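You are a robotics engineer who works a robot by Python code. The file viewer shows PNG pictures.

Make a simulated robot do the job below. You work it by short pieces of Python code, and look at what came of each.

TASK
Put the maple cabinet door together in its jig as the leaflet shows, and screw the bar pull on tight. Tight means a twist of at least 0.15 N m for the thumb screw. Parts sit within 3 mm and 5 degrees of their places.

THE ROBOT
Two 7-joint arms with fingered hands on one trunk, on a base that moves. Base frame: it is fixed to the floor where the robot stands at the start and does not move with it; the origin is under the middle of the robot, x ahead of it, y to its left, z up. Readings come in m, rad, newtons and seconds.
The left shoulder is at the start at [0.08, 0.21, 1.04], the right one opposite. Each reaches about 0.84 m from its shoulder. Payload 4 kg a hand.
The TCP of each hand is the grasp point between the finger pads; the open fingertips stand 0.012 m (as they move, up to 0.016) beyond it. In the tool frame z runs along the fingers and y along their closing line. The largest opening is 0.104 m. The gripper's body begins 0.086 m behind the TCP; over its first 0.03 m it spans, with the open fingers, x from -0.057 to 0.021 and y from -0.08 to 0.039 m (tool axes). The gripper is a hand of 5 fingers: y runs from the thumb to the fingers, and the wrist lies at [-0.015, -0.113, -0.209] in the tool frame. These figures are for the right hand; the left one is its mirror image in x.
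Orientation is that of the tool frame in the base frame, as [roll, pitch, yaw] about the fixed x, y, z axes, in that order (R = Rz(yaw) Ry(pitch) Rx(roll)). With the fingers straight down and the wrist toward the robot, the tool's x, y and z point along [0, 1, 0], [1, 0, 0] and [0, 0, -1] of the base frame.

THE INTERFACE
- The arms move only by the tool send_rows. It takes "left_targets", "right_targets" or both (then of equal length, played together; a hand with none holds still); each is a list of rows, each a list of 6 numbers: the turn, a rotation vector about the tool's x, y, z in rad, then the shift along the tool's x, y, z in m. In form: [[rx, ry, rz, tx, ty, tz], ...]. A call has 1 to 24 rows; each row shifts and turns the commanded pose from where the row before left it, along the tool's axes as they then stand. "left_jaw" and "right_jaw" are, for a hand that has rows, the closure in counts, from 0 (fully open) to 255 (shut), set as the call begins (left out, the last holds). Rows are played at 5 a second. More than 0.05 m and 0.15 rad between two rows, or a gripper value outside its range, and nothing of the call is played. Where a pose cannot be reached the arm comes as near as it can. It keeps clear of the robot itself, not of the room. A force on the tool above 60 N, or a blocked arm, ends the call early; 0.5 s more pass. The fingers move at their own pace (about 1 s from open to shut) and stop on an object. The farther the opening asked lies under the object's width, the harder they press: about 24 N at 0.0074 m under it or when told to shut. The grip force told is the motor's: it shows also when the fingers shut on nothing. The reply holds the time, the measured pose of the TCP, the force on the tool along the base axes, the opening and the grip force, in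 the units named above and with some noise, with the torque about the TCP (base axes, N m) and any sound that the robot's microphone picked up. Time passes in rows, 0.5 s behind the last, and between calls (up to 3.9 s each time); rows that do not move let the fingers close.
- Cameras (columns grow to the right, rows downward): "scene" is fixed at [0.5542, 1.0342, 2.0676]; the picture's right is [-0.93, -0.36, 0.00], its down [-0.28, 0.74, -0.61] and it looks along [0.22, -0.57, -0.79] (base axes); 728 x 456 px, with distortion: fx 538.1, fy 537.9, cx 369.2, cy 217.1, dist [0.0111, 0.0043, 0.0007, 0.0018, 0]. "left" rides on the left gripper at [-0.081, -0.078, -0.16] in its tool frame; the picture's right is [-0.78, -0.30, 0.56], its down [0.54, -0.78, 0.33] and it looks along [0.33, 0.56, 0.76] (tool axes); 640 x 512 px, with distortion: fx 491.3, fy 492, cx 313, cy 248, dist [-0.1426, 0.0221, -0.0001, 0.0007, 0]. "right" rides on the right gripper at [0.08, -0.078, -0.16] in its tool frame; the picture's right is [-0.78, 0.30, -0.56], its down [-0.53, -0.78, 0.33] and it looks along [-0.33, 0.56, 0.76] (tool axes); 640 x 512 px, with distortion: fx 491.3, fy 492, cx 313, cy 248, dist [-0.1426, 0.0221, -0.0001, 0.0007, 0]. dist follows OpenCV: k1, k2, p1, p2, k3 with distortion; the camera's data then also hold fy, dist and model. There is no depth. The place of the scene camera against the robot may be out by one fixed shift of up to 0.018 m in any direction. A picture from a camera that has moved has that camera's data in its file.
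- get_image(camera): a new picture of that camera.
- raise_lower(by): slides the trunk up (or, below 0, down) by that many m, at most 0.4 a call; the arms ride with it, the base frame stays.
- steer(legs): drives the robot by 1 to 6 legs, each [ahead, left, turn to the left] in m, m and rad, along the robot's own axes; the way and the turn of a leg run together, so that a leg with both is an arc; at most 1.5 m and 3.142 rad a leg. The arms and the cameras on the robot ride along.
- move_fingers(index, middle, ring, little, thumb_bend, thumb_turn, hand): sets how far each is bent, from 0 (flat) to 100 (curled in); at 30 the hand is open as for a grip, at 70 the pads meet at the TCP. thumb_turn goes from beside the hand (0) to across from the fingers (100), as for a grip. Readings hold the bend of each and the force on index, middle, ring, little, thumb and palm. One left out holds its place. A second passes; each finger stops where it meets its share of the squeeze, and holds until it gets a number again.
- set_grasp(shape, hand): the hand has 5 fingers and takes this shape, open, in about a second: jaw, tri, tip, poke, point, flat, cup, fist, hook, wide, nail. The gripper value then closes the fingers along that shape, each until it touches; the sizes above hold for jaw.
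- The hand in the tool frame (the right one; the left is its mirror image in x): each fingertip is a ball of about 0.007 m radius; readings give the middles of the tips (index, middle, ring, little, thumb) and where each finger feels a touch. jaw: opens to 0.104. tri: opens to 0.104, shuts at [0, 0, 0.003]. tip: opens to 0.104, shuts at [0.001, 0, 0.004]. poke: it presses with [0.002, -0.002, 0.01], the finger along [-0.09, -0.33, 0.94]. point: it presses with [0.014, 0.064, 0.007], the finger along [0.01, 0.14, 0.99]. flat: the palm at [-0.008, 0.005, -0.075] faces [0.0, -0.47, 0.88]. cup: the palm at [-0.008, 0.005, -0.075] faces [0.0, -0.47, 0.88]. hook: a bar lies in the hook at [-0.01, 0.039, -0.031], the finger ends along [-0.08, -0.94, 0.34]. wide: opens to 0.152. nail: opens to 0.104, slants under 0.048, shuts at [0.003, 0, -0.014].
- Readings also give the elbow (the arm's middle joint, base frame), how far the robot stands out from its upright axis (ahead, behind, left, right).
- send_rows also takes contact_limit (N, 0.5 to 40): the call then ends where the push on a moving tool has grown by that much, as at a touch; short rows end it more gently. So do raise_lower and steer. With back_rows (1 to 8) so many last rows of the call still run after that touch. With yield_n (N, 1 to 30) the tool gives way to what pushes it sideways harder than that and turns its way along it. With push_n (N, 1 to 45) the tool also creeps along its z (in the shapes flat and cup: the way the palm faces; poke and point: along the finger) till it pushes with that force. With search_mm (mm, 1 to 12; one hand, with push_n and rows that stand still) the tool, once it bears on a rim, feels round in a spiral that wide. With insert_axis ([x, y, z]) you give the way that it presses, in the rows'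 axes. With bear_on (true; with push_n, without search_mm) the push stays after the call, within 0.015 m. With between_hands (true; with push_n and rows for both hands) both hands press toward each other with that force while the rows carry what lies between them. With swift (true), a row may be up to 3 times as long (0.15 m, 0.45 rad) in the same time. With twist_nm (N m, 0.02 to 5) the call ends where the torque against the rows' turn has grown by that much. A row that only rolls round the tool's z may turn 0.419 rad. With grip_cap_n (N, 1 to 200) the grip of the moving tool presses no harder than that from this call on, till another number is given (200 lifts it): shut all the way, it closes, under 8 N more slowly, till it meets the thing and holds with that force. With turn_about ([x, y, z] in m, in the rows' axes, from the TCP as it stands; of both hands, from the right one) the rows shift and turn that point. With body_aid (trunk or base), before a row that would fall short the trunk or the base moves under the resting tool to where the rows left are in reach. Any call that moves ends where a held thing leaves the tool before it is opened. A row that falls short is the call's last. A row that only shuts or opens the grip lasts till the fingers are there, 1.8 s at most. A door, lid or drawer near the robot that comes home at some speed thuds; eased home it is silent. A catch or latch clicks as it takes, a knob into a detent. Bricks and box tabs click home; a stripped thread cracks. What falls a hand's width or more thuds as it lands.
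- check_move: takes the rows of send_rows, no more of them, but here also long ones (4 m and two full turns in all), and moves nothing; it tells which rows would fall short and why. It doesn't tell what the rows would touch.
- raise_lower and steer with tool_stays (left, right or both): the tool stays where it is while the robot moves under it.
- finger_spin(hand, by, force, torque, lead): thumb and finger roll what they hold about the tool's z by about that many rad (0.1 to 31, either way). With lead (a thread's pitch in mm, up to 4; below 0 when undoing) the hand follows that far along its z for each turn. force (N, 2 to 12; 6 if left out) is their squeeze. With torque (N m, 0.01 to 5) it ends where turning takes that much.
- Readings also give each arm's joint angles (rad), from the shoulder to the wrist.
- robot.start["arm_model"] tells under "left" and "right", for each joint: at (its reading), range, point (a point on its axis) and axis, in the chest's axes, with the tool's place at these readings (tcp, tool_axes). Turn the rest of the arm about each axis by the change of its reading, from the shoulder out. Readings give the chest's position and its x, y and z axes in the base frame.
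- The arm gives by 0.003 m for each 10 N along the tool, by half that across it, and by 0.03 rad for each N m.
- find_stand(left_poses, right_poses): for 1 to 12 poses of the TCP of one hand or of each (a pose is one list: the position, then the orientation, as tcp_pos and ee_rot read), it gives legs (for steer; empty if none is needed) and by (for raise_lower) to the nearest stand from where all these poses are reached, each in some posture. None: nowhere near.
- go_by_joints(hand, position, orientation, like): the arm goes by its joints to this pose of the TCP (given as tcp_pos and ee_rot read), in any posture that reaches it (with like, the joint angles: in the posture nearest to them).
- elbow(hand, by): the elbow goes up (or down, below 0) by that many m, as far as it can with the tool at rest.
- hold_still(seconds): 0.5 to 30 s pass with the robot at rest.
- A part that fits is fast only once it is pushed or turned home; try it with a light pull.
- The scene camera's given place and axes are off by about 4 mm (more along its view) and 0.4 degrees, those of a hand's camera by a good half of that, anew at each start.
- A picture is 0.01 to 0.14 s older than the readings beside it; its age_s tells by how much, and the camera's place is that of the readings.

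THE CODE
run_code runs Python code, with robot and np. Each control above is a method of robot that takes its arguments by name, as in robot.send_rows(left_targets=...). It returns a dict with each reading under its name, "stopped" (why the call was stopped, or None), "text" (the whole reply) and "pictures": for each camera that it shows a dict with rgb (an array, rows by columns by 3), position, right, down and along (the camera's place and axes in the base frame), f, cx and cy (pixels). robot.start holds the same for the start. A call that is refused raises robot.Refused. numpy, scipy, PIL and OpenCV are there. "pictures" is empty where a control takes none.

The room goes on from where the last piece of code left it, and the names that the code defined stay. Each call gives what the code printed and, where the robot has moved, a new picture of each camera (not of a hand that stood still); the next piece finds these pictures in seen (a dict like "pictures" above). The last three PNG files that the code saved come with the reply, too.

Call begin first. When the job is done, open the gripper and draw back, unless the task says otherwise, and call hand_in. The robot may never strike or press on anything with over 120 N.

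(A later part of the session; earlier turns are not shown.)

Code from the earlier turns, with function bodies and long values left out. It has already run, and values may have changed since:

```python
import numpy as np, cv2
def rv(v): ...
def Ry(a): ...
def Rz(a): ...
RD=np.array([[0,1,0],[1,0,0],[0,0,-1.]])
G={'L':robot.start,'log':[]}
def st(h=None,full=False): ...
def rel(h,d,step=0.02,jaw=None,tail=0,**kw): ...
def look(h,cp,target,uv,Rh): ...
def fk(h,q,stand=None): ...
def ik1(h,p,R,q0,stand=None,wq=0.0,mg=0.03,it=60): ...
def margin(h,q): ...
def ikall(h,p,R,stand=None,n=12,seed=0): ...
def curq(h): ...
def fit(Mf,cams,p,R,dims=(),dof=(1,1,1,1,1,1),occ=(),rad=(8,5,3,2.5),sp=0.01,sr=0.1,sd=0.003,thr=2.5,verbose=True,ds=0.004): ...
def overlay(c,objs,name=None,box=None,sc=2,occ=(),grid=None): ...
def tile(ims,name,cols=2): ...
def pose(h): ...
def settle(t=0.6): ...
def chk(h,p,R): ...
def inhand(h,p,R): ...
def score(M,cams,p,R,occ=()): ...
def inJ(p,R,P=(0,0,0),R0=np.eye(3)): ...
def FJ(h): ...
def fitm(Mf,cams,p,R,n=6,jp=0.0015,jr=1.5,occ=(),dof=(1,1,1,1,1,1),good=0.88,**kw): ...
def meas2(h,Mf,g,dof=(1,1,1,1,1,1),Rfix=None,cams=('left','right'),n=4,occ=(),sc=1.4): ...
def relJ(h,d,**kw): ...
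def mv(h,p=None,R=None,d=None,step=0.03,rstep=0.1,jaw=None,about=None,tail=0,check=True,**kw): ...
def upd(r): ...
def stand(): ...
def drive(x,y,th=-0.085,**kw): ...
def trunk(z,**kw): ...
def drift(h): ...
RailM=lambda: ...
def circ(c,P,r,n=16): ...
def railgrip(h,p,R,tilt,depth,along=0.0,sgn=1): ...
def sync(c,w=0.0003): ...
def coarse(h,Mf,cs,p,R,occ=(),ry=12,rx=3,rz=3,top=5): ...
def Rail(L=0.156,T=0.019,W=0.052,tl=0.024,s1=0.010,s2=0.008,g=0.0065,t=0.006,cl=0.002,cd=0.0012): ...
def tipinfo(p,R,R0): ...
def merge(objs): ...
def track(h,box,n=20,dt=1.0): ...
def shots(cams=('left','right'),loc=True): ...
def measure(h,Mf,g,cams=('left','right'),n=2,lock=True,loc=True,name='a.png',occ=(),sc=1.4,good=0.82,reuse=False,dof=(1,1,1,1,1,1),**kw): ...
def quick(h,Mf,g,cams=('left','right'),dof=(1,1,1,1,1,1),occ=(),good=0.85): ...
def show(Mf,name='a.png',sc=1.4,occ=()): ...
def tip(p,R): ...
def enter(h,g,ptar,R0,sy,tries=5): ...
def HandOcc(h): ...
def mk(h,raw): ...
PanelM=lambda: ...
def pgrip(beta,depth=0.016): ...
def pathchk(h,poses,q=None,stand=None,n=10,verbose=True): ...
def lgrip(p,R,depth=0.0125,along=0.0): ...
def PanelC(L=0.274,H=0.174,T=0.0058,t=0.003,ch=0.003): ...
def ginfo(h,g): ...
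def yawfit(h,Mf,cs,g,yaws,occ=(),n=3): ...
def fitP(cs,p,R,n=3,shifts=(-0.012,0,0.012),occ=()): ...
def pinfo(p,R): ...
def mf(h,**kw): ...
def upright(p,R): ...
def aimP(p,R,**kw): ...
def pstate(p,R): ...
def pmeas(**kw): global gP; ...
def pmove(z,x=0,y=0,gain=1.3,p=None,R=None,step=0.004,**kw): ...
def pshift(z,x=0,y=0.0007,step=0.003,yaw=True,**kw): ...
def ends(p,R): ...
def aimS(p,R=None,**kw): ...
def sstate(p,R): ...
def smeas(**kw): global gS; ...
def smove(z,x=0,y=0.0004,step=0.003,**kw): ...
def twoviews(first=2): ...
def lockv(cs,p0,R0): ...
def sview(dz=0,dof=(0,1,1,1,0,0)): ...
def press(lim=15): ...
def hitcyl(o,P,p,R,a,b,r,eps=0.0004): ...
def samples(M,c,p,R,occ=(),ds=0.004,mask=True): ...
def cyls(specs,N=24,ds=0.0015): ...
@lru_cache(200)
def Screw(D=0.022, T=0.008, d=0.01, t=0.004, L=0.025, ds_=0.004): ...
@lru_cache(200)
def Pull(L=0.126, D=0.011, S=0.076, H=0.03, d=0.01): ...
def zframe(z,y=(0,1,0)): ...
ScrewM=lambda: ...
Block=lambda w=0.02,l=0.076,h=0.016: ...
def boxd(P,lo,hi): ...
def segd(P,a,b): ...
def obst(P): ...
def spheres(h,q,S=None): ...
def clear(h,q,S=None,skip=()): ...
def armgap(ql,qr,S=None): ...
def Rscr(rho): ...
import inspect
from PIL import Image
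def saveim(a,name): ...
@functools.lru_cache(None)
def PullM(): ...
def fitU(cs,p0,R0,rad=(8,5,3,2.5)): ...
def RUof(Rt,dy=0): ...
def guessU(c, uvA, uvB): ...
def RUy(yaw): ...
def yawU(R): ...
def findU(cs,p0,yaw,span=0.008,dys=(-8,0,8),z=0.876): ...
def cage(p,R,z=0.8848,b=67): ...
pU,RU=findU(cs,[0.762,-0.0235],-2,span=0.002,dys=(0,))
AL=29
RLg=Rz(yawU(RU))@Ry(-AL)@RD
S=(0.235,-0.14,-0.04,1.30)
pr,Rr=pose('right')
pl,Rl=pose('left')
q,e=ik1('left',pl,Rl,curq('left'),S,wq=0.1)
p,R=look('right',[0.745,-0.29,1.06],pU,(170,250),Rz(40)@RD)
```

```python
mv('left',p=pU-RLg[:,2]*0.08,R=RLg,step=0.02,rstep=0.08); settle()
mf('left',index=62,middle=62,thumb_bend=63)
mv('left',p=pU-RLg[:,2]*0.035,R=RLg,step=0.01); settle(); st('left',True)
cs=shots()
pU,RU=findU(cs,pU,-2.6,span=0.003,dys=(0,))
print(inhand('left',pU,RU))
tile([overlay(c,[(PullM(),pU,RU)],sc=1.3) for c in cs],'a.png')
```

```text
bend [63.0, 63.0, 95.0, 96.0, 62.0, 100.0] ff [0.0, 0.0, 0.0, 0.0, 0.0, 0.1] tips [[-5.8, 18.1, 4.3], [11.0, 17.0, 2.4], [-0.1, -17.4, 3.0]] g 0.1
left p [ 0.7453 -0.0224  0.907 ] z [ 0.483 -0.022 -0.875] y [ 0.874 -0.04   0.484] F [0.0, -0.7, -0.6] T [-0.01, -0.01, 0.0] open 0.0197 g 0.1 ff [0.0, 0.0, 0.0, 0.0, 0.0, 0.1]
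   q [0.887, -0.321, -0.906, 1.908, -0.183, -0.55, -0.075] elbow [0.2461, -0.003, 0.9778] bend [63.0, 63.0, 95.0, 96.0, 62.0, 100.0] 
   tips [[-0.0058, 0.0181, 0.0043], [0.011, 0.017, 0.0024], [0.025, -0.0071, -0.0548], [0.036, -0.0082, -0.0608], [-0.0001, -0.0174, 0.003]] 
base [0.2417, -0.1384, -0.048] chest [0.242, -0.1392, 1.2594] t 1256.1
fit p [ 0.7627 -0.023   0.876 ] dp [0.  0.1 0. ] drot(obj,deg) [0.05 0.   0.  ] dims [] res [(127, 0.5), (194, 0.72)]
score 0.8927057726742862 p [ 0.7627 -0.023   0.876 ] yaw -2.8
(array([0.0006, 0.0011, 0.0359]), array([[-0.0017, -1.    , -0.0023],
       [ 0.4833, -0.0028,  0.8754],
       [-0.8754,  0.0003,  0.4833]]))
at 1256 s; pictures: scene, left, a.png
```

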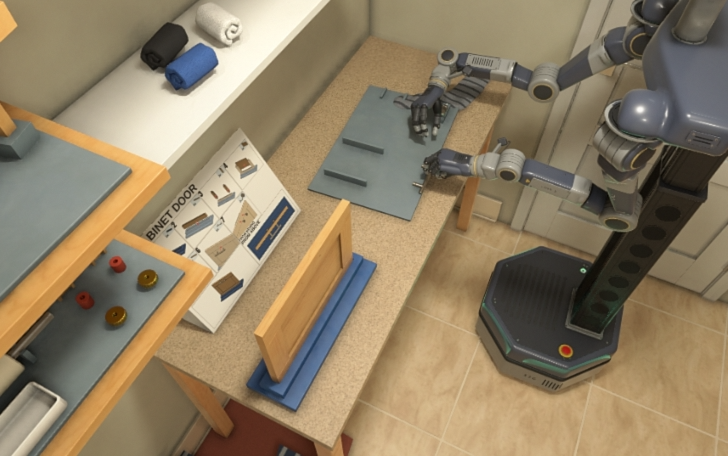

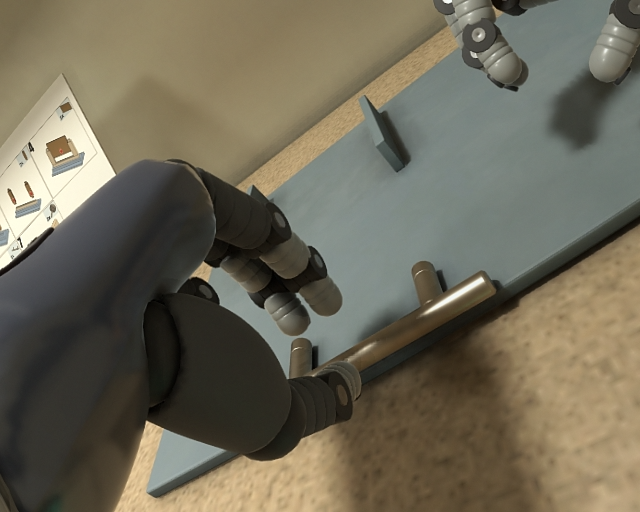

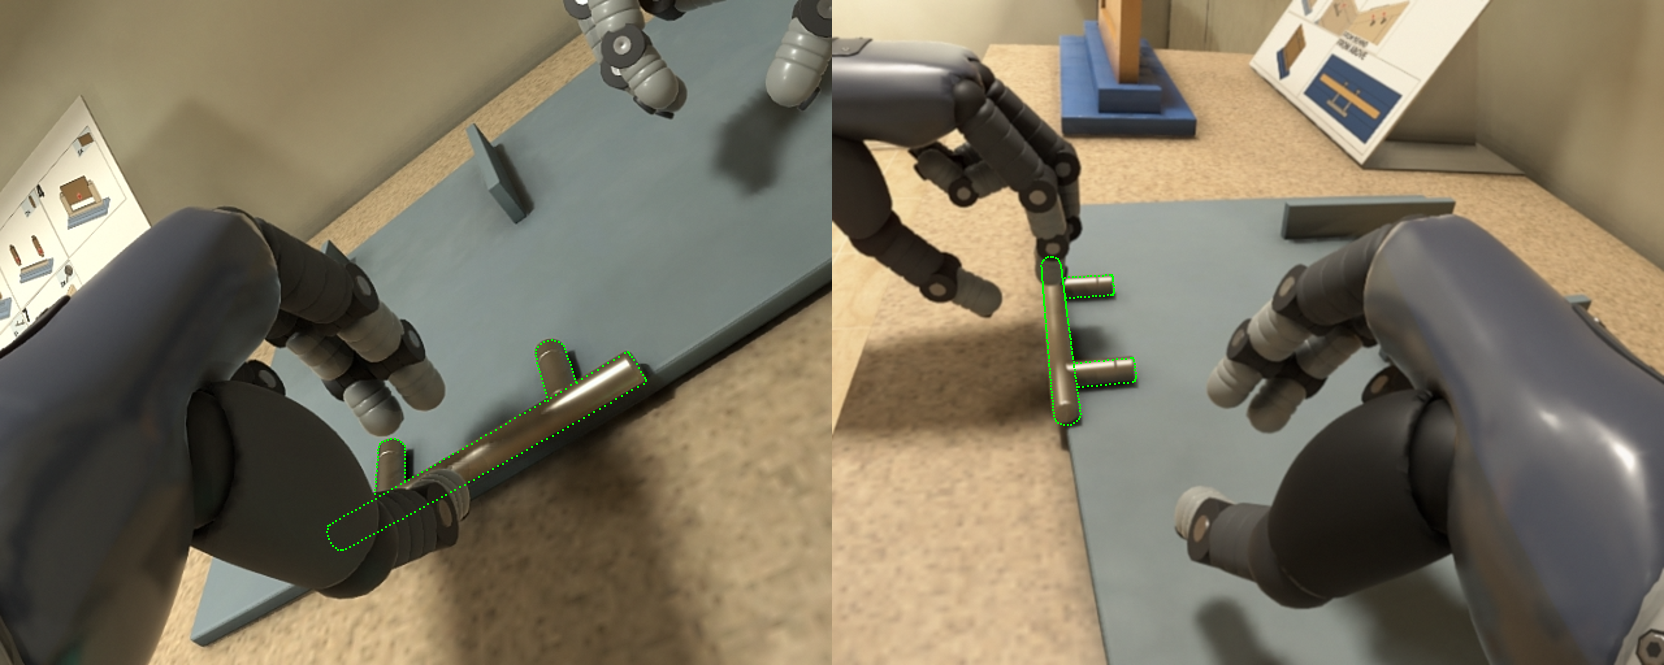

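```python
RLg=Rz(yawU(RU))@Ry(-AL)@RD
mv('left',p=pU-RLg[:,2]*0.012,R=RLg,step=0.004); settle()
mf('left',index=64,middle=64,thumb_bend=65)
r=rel('left',RLg[:,2]*0.010,step=0.001,contact_limit=2.0); settle(); st('left',True)
cs=shots()
pU,RU=findU(cs,pU,-2.6,span=0.001,dys=(0,))
print(inhand('left',pU,RU)[0])
a=overlay(cs[0],[(PullM(),pU,RU)],box=(240,220,540,440),sc=3)
b=overlay(cs[1],[(PullM(),pU,RU)],box=(90,170,270,340),sc=4)
tile([a,b],'a.png')
```

```text
bend [64.0, 64.0, 95.0, 96.0, 65.0, 100.0] ff [0.0, 0.0, 0.1, 0.0, 0.0, 0.0] tips [[-5.9, 14.9, 3.3], [11.0, 15.0, 4.4], [-0.9, -15.3, 4.3]] g 0.1
left p [ 0.7623 -0.0224  0.8785] z [ 0.485 -0.023 -0.874] y [ 0.873 -0.042  0.486] F [-0.1, 0.2, -0.5] T [-0.01, -0.02, 0.05] open 0.0145 g 0.4 ff [0.1, 0.0, 0.1, 0.0, 0.2, 0.0]
   q [0.923, -0.262, -0.941, 1.78, -0.195, -0.464, -0.019] elbow [0.2604, 0.011, 0.973] bend [64.0, 64.0, 95.0, 96.0, 64.0, 100.0] 
   tips [[-0.0059, 0.0149, 0.0033], [0.011, 0.015, 0.0044], [0.025, -0.0071, -0.0548], [0.036, -0.0082, -0.0608], [-0.0016, -0.0145, 0.0028]] 
base [0.2417, -0.1384, -0.048] chest [0.2421, -0.1392, 1.2594] t 1262.2
fit p [ 0.7627 -0.0231  0.876 ] dp [ 0.  -0.1  0. ] drot(obj,deg) [0.28 0.   0.  ] dims [] res [(96, 0.64), (199, 0.65)]
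score 0.9160786512849877 p [ 0.7627 -0.0231  0.876 ] yaw -2.6
[-0.0008 -0.0007  0.0027]
at 1262 s; pictures: scene, left, a.png
```

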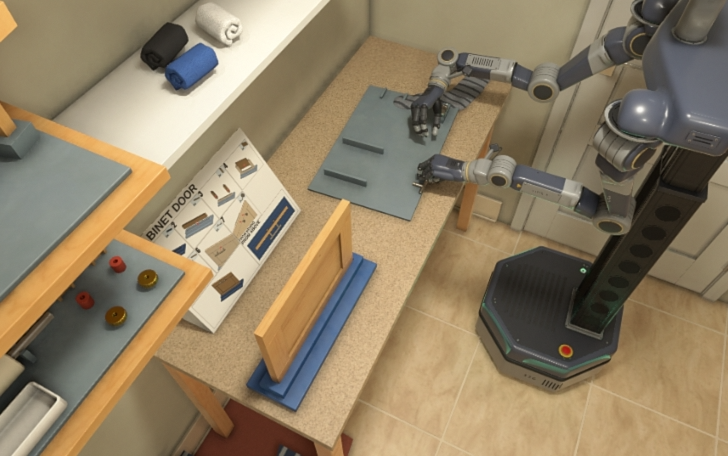

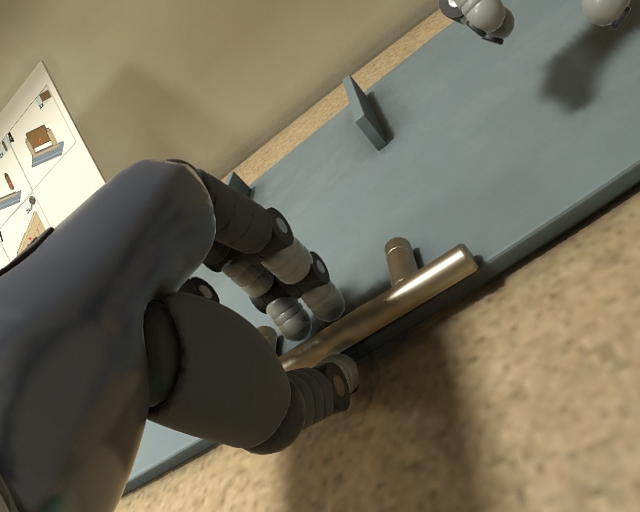

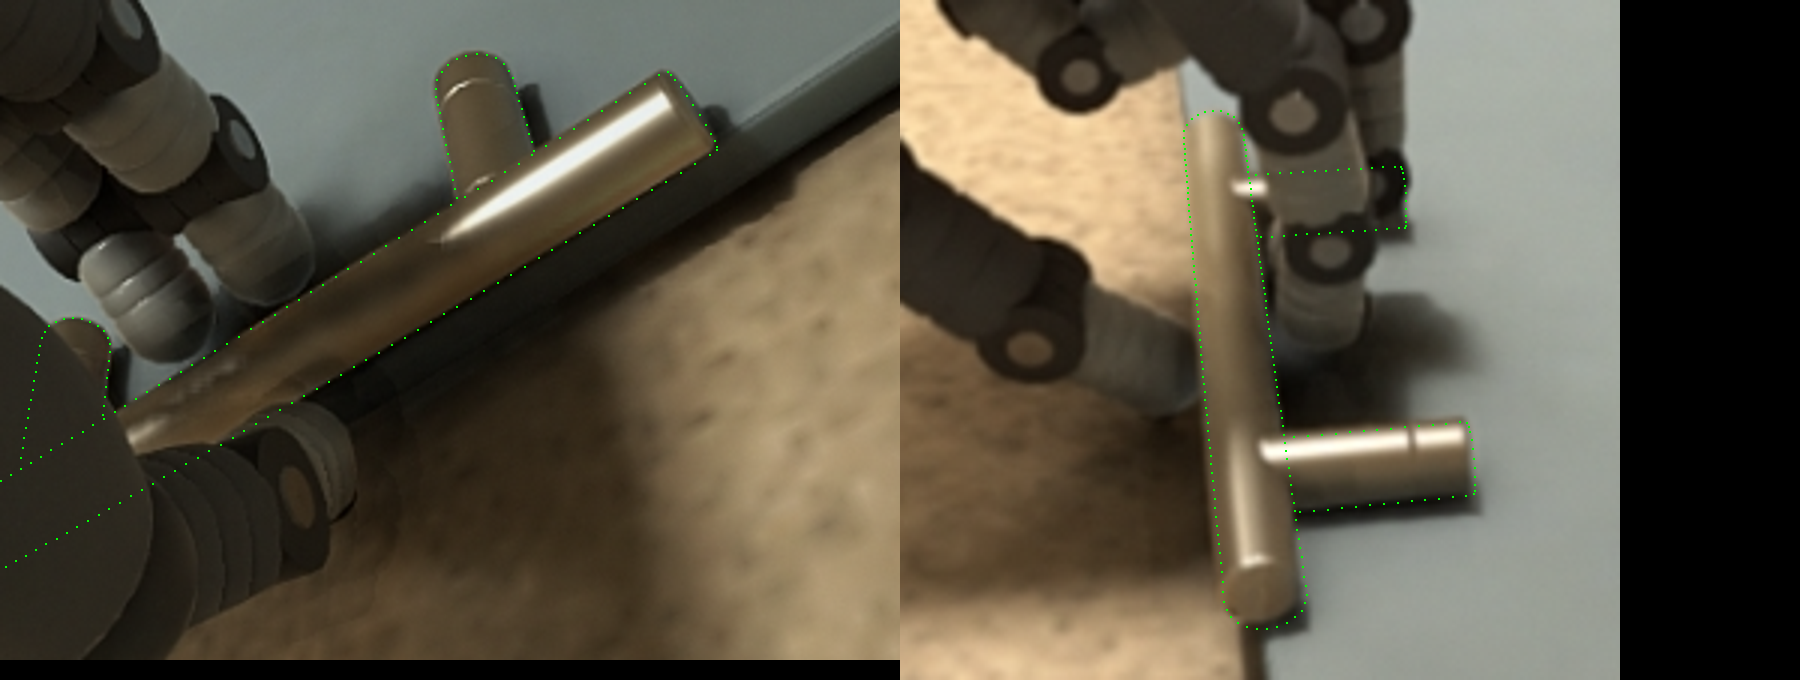

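```python
rel('left',RLg[:,2]*0.0007,step=0.001); settle()
for b in (66,67,68,69):
    mf('left',index=b,middle=b,thumb_bend=b); st('left')
cs=shots()
p_,R_,_=fit(PullM,cs,pU,RU,rad=(5,3,2))
print(inhand('left',p_,R_))
a=overlay(cs[0],[(PullM(),p_,R_)],box=(240,220,540,440),sc=3)
b=overlay(cs[1],[(PullM(),p_,R_)],box=(90,170,270,340),sc=4)
tile([a,b],'a.png')
```

```text
bend [66.0, 66.0, 95.0, 96.0, 64.0, 100.0] ff [0.0, 0.2, 0.0, 0.0, 1.9, 0.1] tips [[-5.8, 11.3, 5.3], [11.0, 11.5, 4.9], [0.4, -14.3, 3.6]] g 1.0
left p [ 0.7624 -0.0221  0.8782] z [ 0.488 -0.022 -0.873] y [ 0.872 -0.041  0.488] F [-0.6, -0.4, 1.5] T [-0.02, 0.01, 0.02] open 0.0127 g 1.0 ff [0.0, 0.2, 0.0, 0.0, 1.9, 0.1]
bend [67.0, 66.0, 95.0, 96.0, 64.0, 100.0] ff [0.0, 0.0, 0.0, 0.0, 1.9, 0.1] tips [[-7.1, 12.1, 4.1], [11.5, 12.3, 3.1], [-0.3, -14.8, 1.9]] g 0.8
left p [ 0.7624 -0.0221  0.8782] z [ 0.488 -0.022 -0.873] y [ 0.872 -0.041  0.488] F [-1.3, 0.2, 0.9] T [-0.03, 0.03, 0.0] open 0.0118 g 0.8 ff [0.0, 0.0, 0.0, 0.0, 1.9, 0.1]
bend [69.0, 71.0, 95.0, 96.0, 62.0, 100.0] ff [0.1, 1.9, 0.1, 0.1, 5.0, 0.0] tips [[-6.7, 8.3, 3.7], [11.3, 5.6, 2.1], [0.1, -15.9, 0.9]] g 3.8
left p [ 0.7624 -0.0221  0.8782] z [ 0.488 -0.022 -0.873] y [ 0.872 -0.041  0.488] F [-0.3, -0.5, 0.4] T [0.02, 0.02, -0.01] open 0.01 g 3.8 ff [0.1, 1.9, 0.1, 0.1, 5.0, 0.0]
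bend [70.0, 71.0, 95.0, 96.0, 64.0, 100.0] ff [2.2, 5.3, 0.0, 0.0, 9.9, 0.0] tips [[-5.9, 8.1, 3.4], [9.6, 5.7, 0.7], [0.0, -14.1, 1.5]] g 9.0
left p [ 0.7624 -0.0221  0.8782] z [ 0.488 -0.022 -0.873] y [ 0.872 -0.041  0.488] F [1.0, 0.3, 1.7] T [-0.03, -0.01, -0.02] open 0.008 g 9.0 ff [2.2, 5.3, 0.0, 0.0, 9.9, 0.0]
fit p [ 0.7626 -0.0234  0.8767] dp [-0.  -0.3  0.7] drot(obj,deg) [ 0.63 -2.72 -0.56] dims [] res [(72, 0.63), (129, 0.7)]
(array([-0.0014, -0.0007,  0.0016]), array([[ 0.012 , -0.9999,  0.011 ],
       [ 0.5293,  0.0157,  0.8483],
       [-0.8483, -0.0043,  0.5294]]))
at 1268 s; pictures: scene, left, a.png
```

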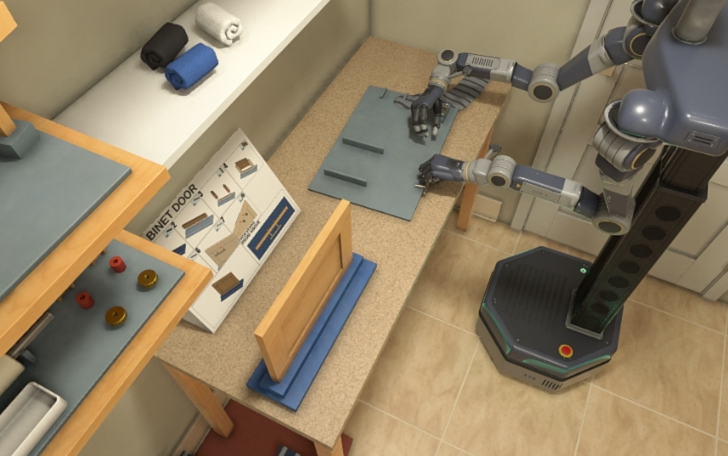

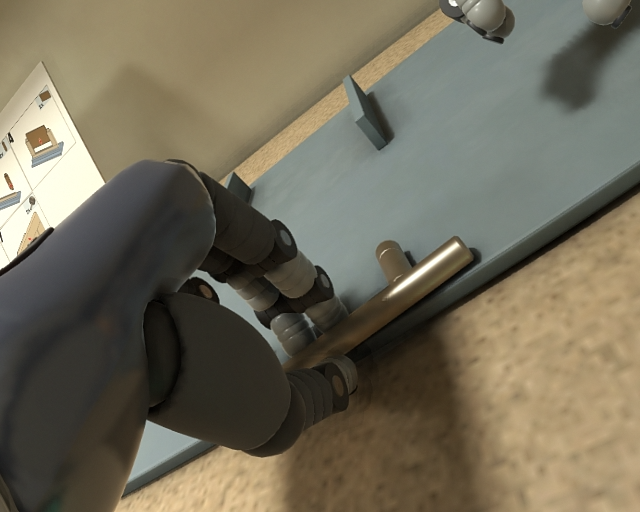

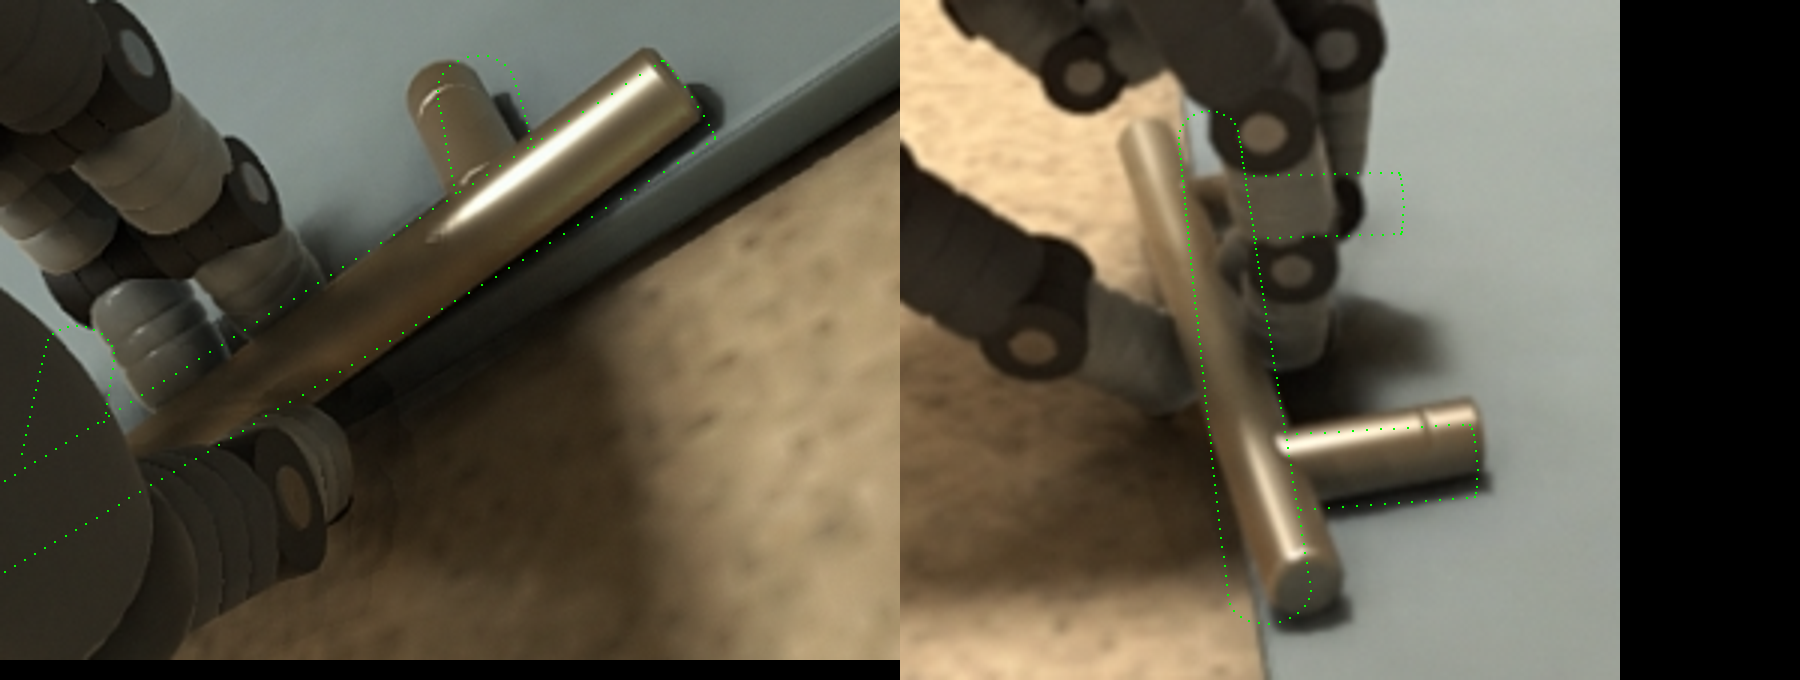

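```python
r=rel('left',[0,0,0.005],step=0.001); settle(); st('left',True)
cs=shots()
def findP(cs,p0,R0,dts=(0,),drs=((0,0,0),),rad=(8,4),occ=()):
    res=[]
    for dr in drs:
        for dt in dts:
            try: p_,R_,_=fit(PullM,cs,p0+dt,R0@rv(np.radians(dr)),verbose=False,rad=rad,occ=occ)
            except Exception as e: continue
            res.append((score(PullM(),cs,p_,R_,occ=occ),p_,R_))
    res.sort(key=lambda t:-t[0]); s,p_,R_=res[0]
    p_,R_,_=fit(PullM,cs,p_,R_,rad=(3,2),occ=occ)
    print('score %.2f'%score(PullM(),cs,p_,R_,occ=occ),'p',p_.round(4),'posts',R_[:,2].round(3),'bar',R_[:,1].round(3)); return p_,R_
p_,R_=findP(cs,pU+[-0.002,0,0.005],RUy(5),drs=[(a,b,c) for a in (-4,0,4) for b in (-8,0,8) for c in (-4,0,4)])
gP=inhand('left',p_,R_); print(gP)
a=overlay(cs[0],[(PullM(),p_,R_)],box=(240,220,540,440),sc=3)
b=overlay(cs[1],[(PullM(),p_,R_)],box=(90,170,270,340),sc=4)
tile([a,b],'a.png')
```

```text
left p [ 0.7624 -0.0218  0.8833] z [ 0.488 -0.021 -0.873] y [ 0.872 -0.042  0.488] F [0.3, 0.2, -0.9] T [-0.01, 0.03, 0.0] open 0.0078 g 2.8 ff [1.9, 0.9, 0.2, 0.0, 3.2, 0.0]
   q [0.927, -0.257, -0.951, 1.792, -0.199, -0.482, -0.012] elbow [0.2623, 0.013, 0.9715] bend [70.0, 69.0, 95.0, 96.0, 68.0, 100.0] 
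   tips [[-0.0058, 0.0069, 0.0031], [0.0113, 0.0098, 0.0031], [0.025, -0.0071, -0.0548], [0.036, -0.0082, -0.0608], [0.0008, -0.0144, 0.0036]] 
base [0.2417, -0.1384, -0.048] chest [0.2422, -0.1392, 1.2594] t 1270.8
fit p [ 0.7598 -0.0215  0.8811] dp [-0.2  0.1  0.3] drot(obj,deg) [-0.67 -0.49 -0.34] dims [] res [(85, 0.66), (148, 0.73)]
score 0.76 p [ 0.7598 -0.0215  0.8811] posts [ 0.985 -0.026 -0.171] bar [-0.036 -0.998 -0.056]
(array([ 0.0001, -0.0035,  0.0006]), array([[-0.0519, -0.9985,  0.0197],
       [ 0.6302, -0.0175,  0.7763],
       [-0.7747,  0.0527,  0.6301]]))
at 1271 s; pictures: scene, left, a.png
```

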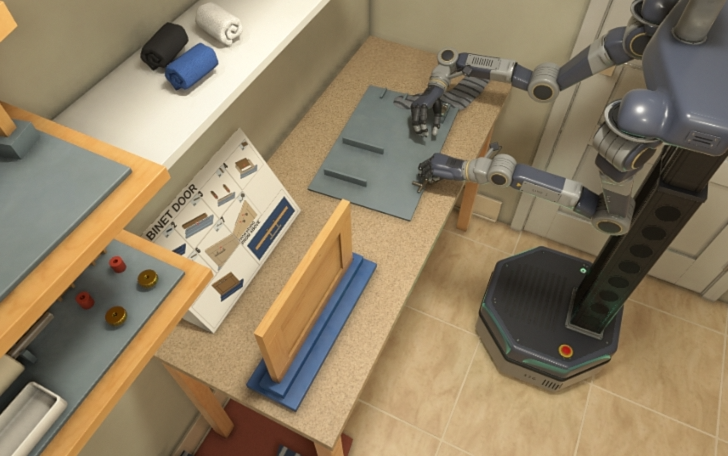

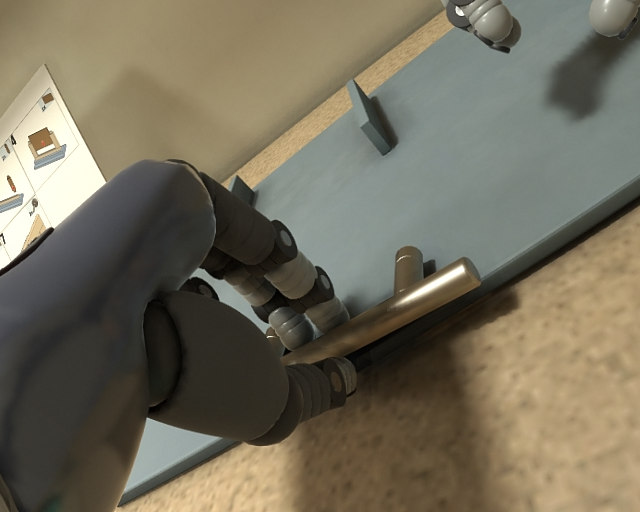

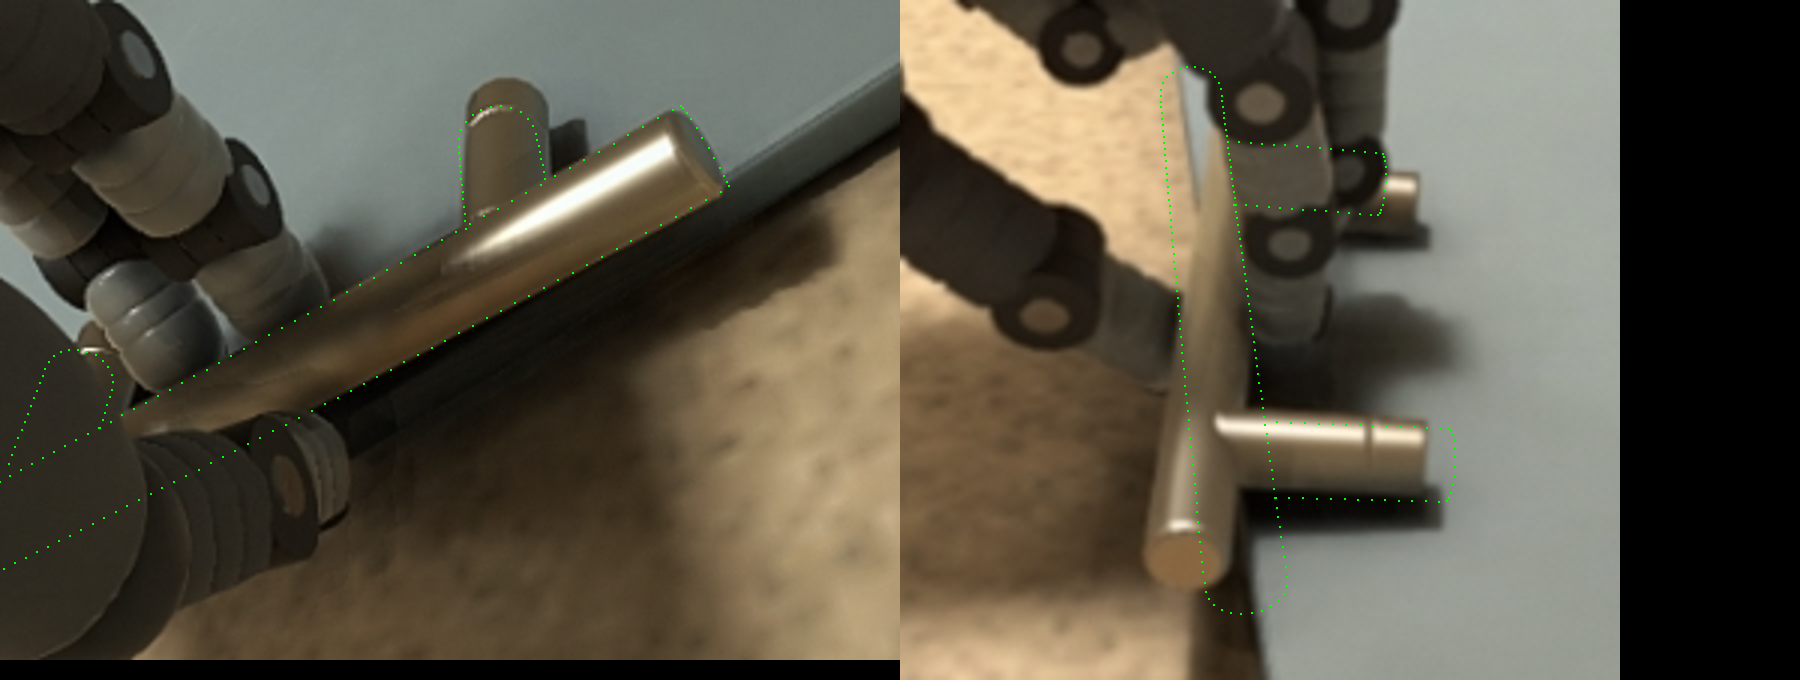

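```python
ims=[]
for i in range(6):
    upd(robot.hold_still(seconds=0.5)); L=G['L']
    print(L['left_bend'],L['left_finger forces'],(np.array(L['left_fingertips'])[[0,1,4]]*1000).round(1).tolist(),L['left_mean force'])
    im=robot.get_image(camera='right')['pictures']['right']['rgb']
    ims.append(Image.fromarray(im[170:340,90:270]).resize((540,510)))
tile(ims,'a.png',cols=3)
```

```text
[70.0, 69.0, 95.0, 96.0, 68.0, 100.0] [1.9, 1.0, 0.1, 0.0, 3.3, 0.1] [[-5.8, 6.9, 3.1], [11.3, 9.8, 3.1], [0.8, -14.4, 3.6]] [-0.03, -0.02, -1.3]
[70.0, 69.0, 95.0, 96.0, 68.0, 100.0] [2.0, 0.9, 0.0, 0.0, 3.1, 0.1] [[-5.8, 6.9, 3.1], [11.3, 9.8, 3.1], [0.8, -14.4, 3.6]] [0.21, -0.01, -1.64]
[70.0, 69.0, 95.0, 96.0, 68.0, 100.0] [1.9, 0.8, 0.1, 0.0, 3.2, 0.0] [[-5.8, 6.9, 3.1], [11.3, 9.8, 3.1], [0.8, -14.4, 3.6]] [0.2, 0.18, -1.25]
[70.0, 69.0, 95.0, 96.0, 68.0, 100.0] [1.9, 0.8, 0.0, 0.1, 3.2, 0.0] [[-5.8, 6.9, 3.1], [11.3, 9.8, 3.1], [0.8, -14.4, 3.6]] [0.17, 0.1, -1.48]
[70.0, 69.0, 95.0, 96.0, 68.0, 100.0] [2.0, 0.8, 0.0, 0.0, 3.1, 0.0] [[-5.8, 6.9, 3.1], [11.3, 9.8, 3.1], [0.8, -14.4, 3.6]] [-0.24, 0.07, -0.87]
[70.0, 69.0, 95.0, 96.0, 68.0, 100.0] [2.1, 0.9, 0.0, 0.0, 3.2, 0.0] [[-5.8, 6.9, 3.1], [11.3, 9.8, 3.1], [0.8, -14.4, 3.6]] [-0.01, -0.08, -1.47]
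at 1274 s; pictures: scene, a.png
```

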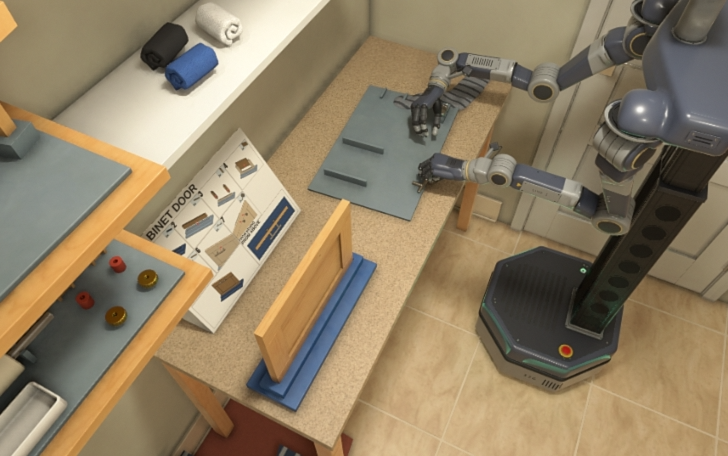

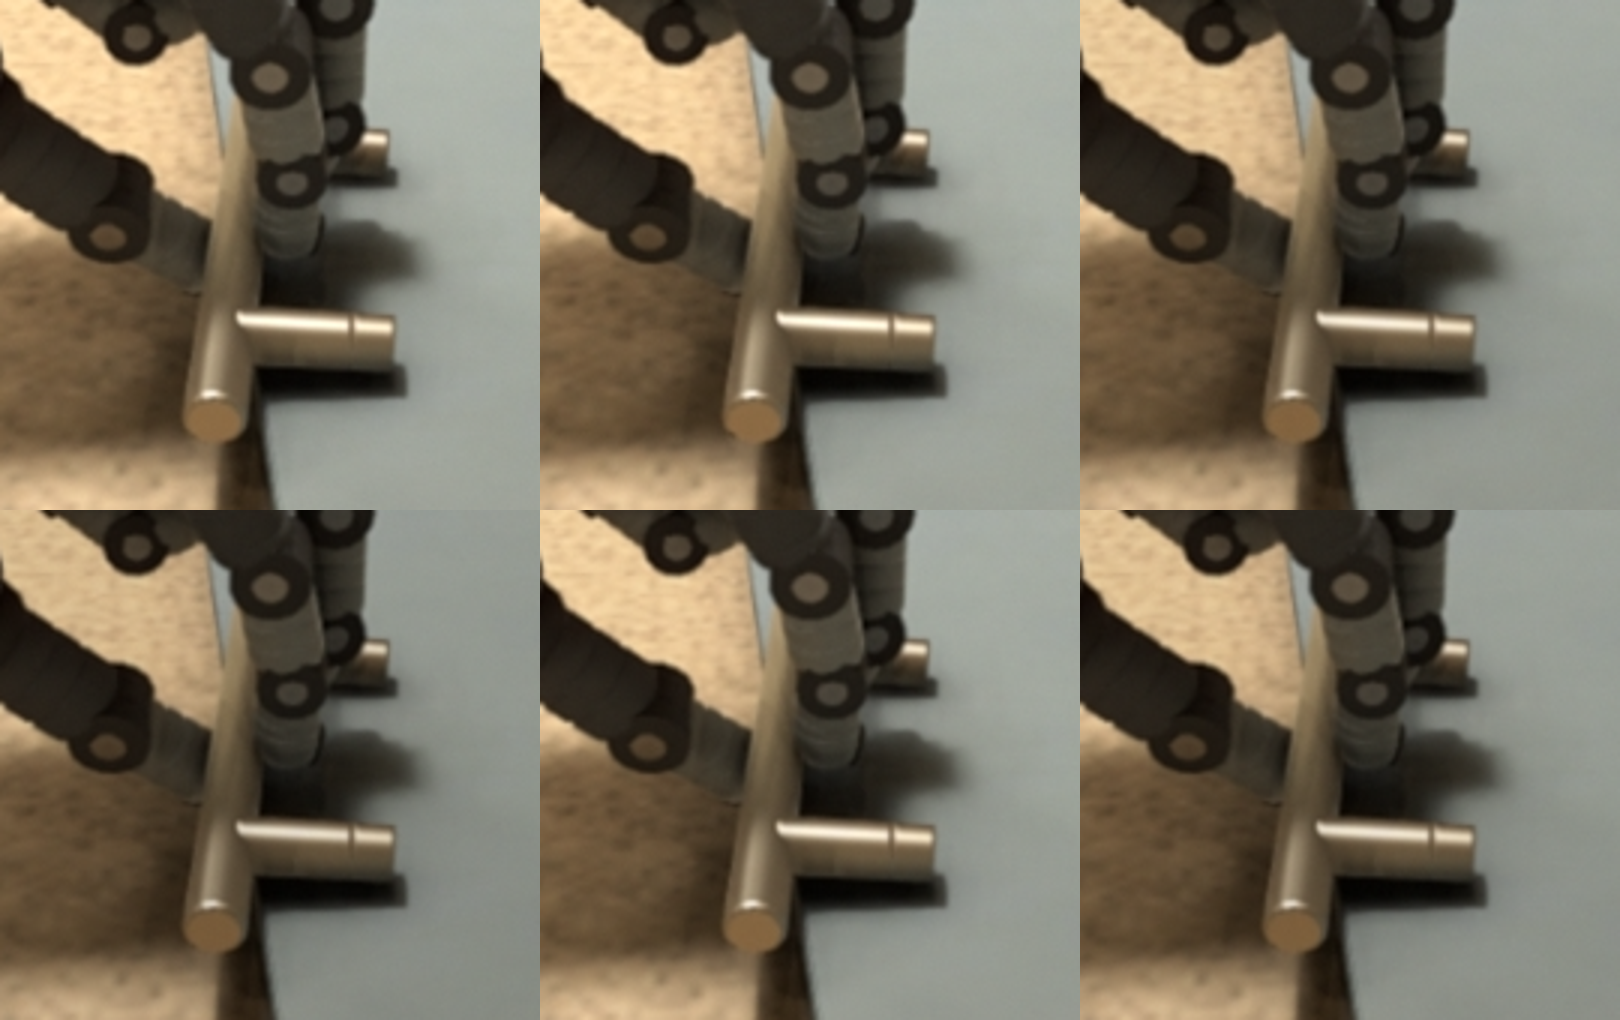

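```python
def watch(n=2,t=1.0,ims=None,h='left'):
    for i in range(n):
        upd(robot.hold_still(seconds=t)); L=G['L']
        print('   ',L[h+'_bend'],L[h+'_finger forces'],(np.array(L[h+'_fingertips'])[[0,1,4]]*1000).round(1).tolist(),L[h+'_mean force'])
    if ims is not None:
        im=robot.get_image(camera='right')['pictures']['right']['rgb']
        ims.append(Image.fromarray(im[170:340,90:270]).resize((540,510)))
ims=[]
for b in (70,71):
    mf('left',index=b,middle=b,thumb_bend=b); watch(2,1.0,ims)
tile(ims,'a.png',cols=3)
```

```text
bend [65.0, 67.0, 95.0, 96.0, 70.0, 100.0] ff [7.6, 7.3, 0.1, 0.1, 15.4, 0.0] tips [[-5.0, 10.6, 5.5], [11.9, 8.0, 6.1], [-0.7, -10.1, 4.8]] g 14.7
    [65.0, 67.0, 95.0, 96.0, 70.0, 100.0] [7.6, 7.2, 0.1, 0.0, 15.4, 0.0] [[-5.0, 10.6, 5.5], [11.9, 8.0, 6.1], [-0.7, -10.1, 4.8]] [-0.34, -0.05, -0.62]
    [65.0, 67.0, 95.0, 96.0, 70.0, 100.0] [7.7, 7.2, 0.0, 0.0, 15.4, 0.0] [[-5.0, 10.6, 5.5], [11.9, 8.0, 6.1], [-0.7, -10.1, 4.8]] [-0.01, 0.13, -0.6]
bend [64.0, 68.0, 95.0, 96.0, 68.0, 100.0] ff [6.1, 8.6, 0.0, 0.0, 15.1, 0.0] tips [[-6.9, 13.4, 5.1], [11.9, 9.7, 4.1], [0.3, -7.5, 2.8]] g 14.4
    [63.0, 68.0, 95.0, 96.0, 68.0, 100.0] [6.3, 8.6, 0.1, 0.1, 15.1, 0.0] [[-6.9, 13.4, 5.1], [12.6, 9.3, 4.4], [-0.6, -7.2, 1.9]] [0.19, -0.08, -0.57]
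    [63.0, 68.0, 95.0, 96.0, 68.0, 100.0] [6.2, 8.6, 0.0, 0.0, 15.0, 0.0] [[-6.9, 13.4, 5.1], [12.6, 9.3, 4.4], [-0.6, -7.2, 1.9]] [0.25, 0.0, -0.96]
at 1280 s; pictures: scene, a.png
```

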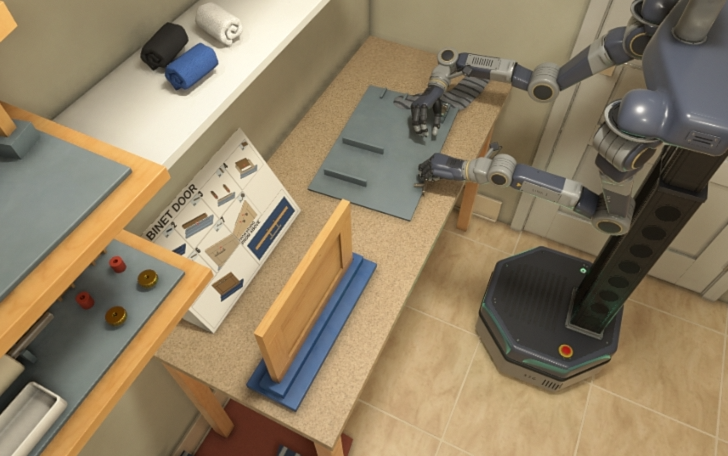

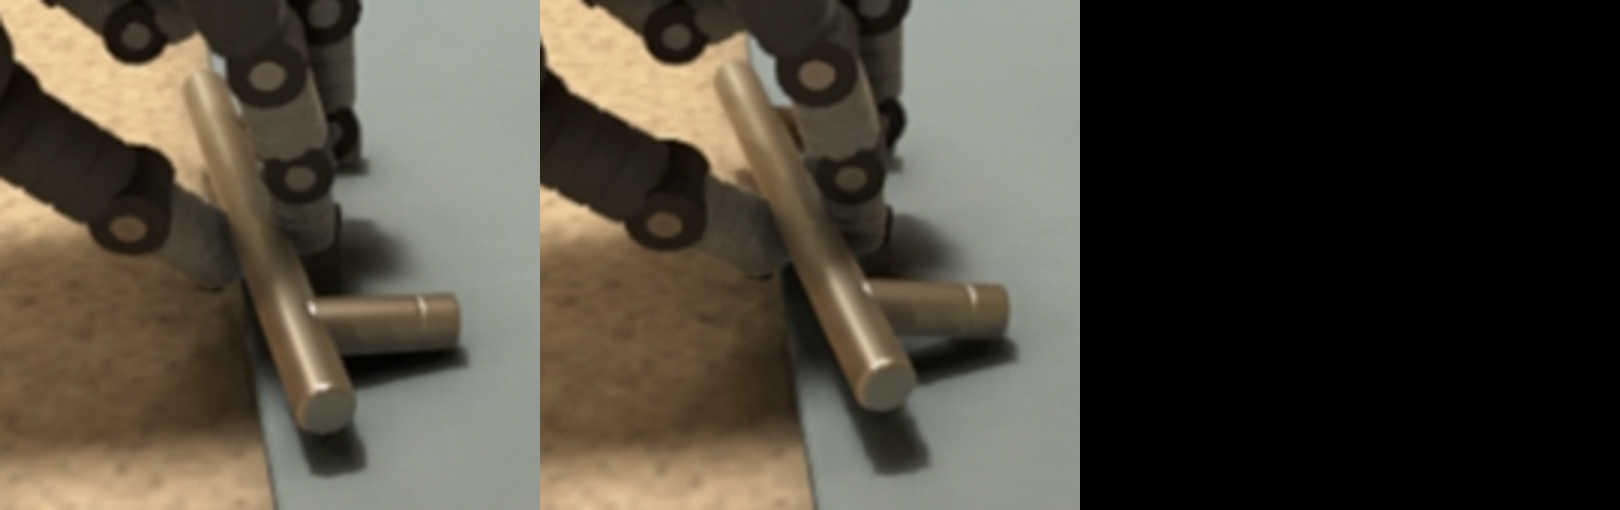

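```python
r=rel('left',[0.004,0,0.02],step=0.002); settle(); watch(2,1.0); st('left')
cs=shots()
pl,Rl=pose('left')
p0=pl+Rl@np.array([0,0.002,0.0]); 
R0=Rl@Rz(-13)@Rl.T@Ry(15)@RUy(-2.6)
p_,R_=findP(cs,p0,R0,drs=[(a,b,c) for a in (-5,0,5) for b in (-10,0,10) for c in (-5,0,5)])
gP=inhand('left',p_,R_); print(gP)
a=overlay(cs[0],[(PullM(),p_,R_)],box=(240,200,540,420),sc=3)
b=overlay(cs[1],[(PullM(),p_,R_)],box=(80,130,270,320),sc=4)
tile([a,b],'a.png')
```

```text
[63.0, 68.0, 95.0, 96.0, 68.0, 100.0] [6.4, 8.3, 0.0, 0.0, 14.6, 0.0] [[-6.9, 13.4, 5.1], [12.6, 9.3, 4.4], [-0.6, -7.2, 1.9]] [0.01, 0.1, -1.16]
    [63.0, 68.0, 95.0, 96.0, 68.0, 100.0] [6.5, 8.4, 0.0, 0.0, 14.7, 0.0] [[-6.9, 13.4, 5.1], [12.6, 9.3, 4.4], [-0.6, -7.2, 1.9]] [0.2, 0.17, -1.41]
left p [ 0.7665 -0.0217  0.9034] z [ 0.488 -0.021 -0.873] y [ 0.872 -0.042  0.488] F [-0.4, 0.3, -1.7] T [0.01, -0.01, 0.0] open 0.0068 g 14.4 ff [6.5, 8.4, 0.0, 0.0, 14.7, 0.0]
fit p [ 0.7686 -0.0226  0.9054] dp [-0. -0.  0.] drot(obj,deg) [ 0.06 -0.01  0.03] dims [] res [(79, 0.22), (205, 0.27)]
score 0.93 p [ 0.7686 -0.0226  0.9054] posts [ 0.951  0.121 -0.285] bar [ 0.142 -0.989  0.052]
(array([-0.0009,  0.003 , -0.0008]), array([[ 0.1044, -0.9808,  0.1647],
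       [ 0.7036,  0.1899,  0.6848],
       [-0.7029,  0.0444,  0.7099]]))
at 1285 s; pictures: scene, left, a.png
```

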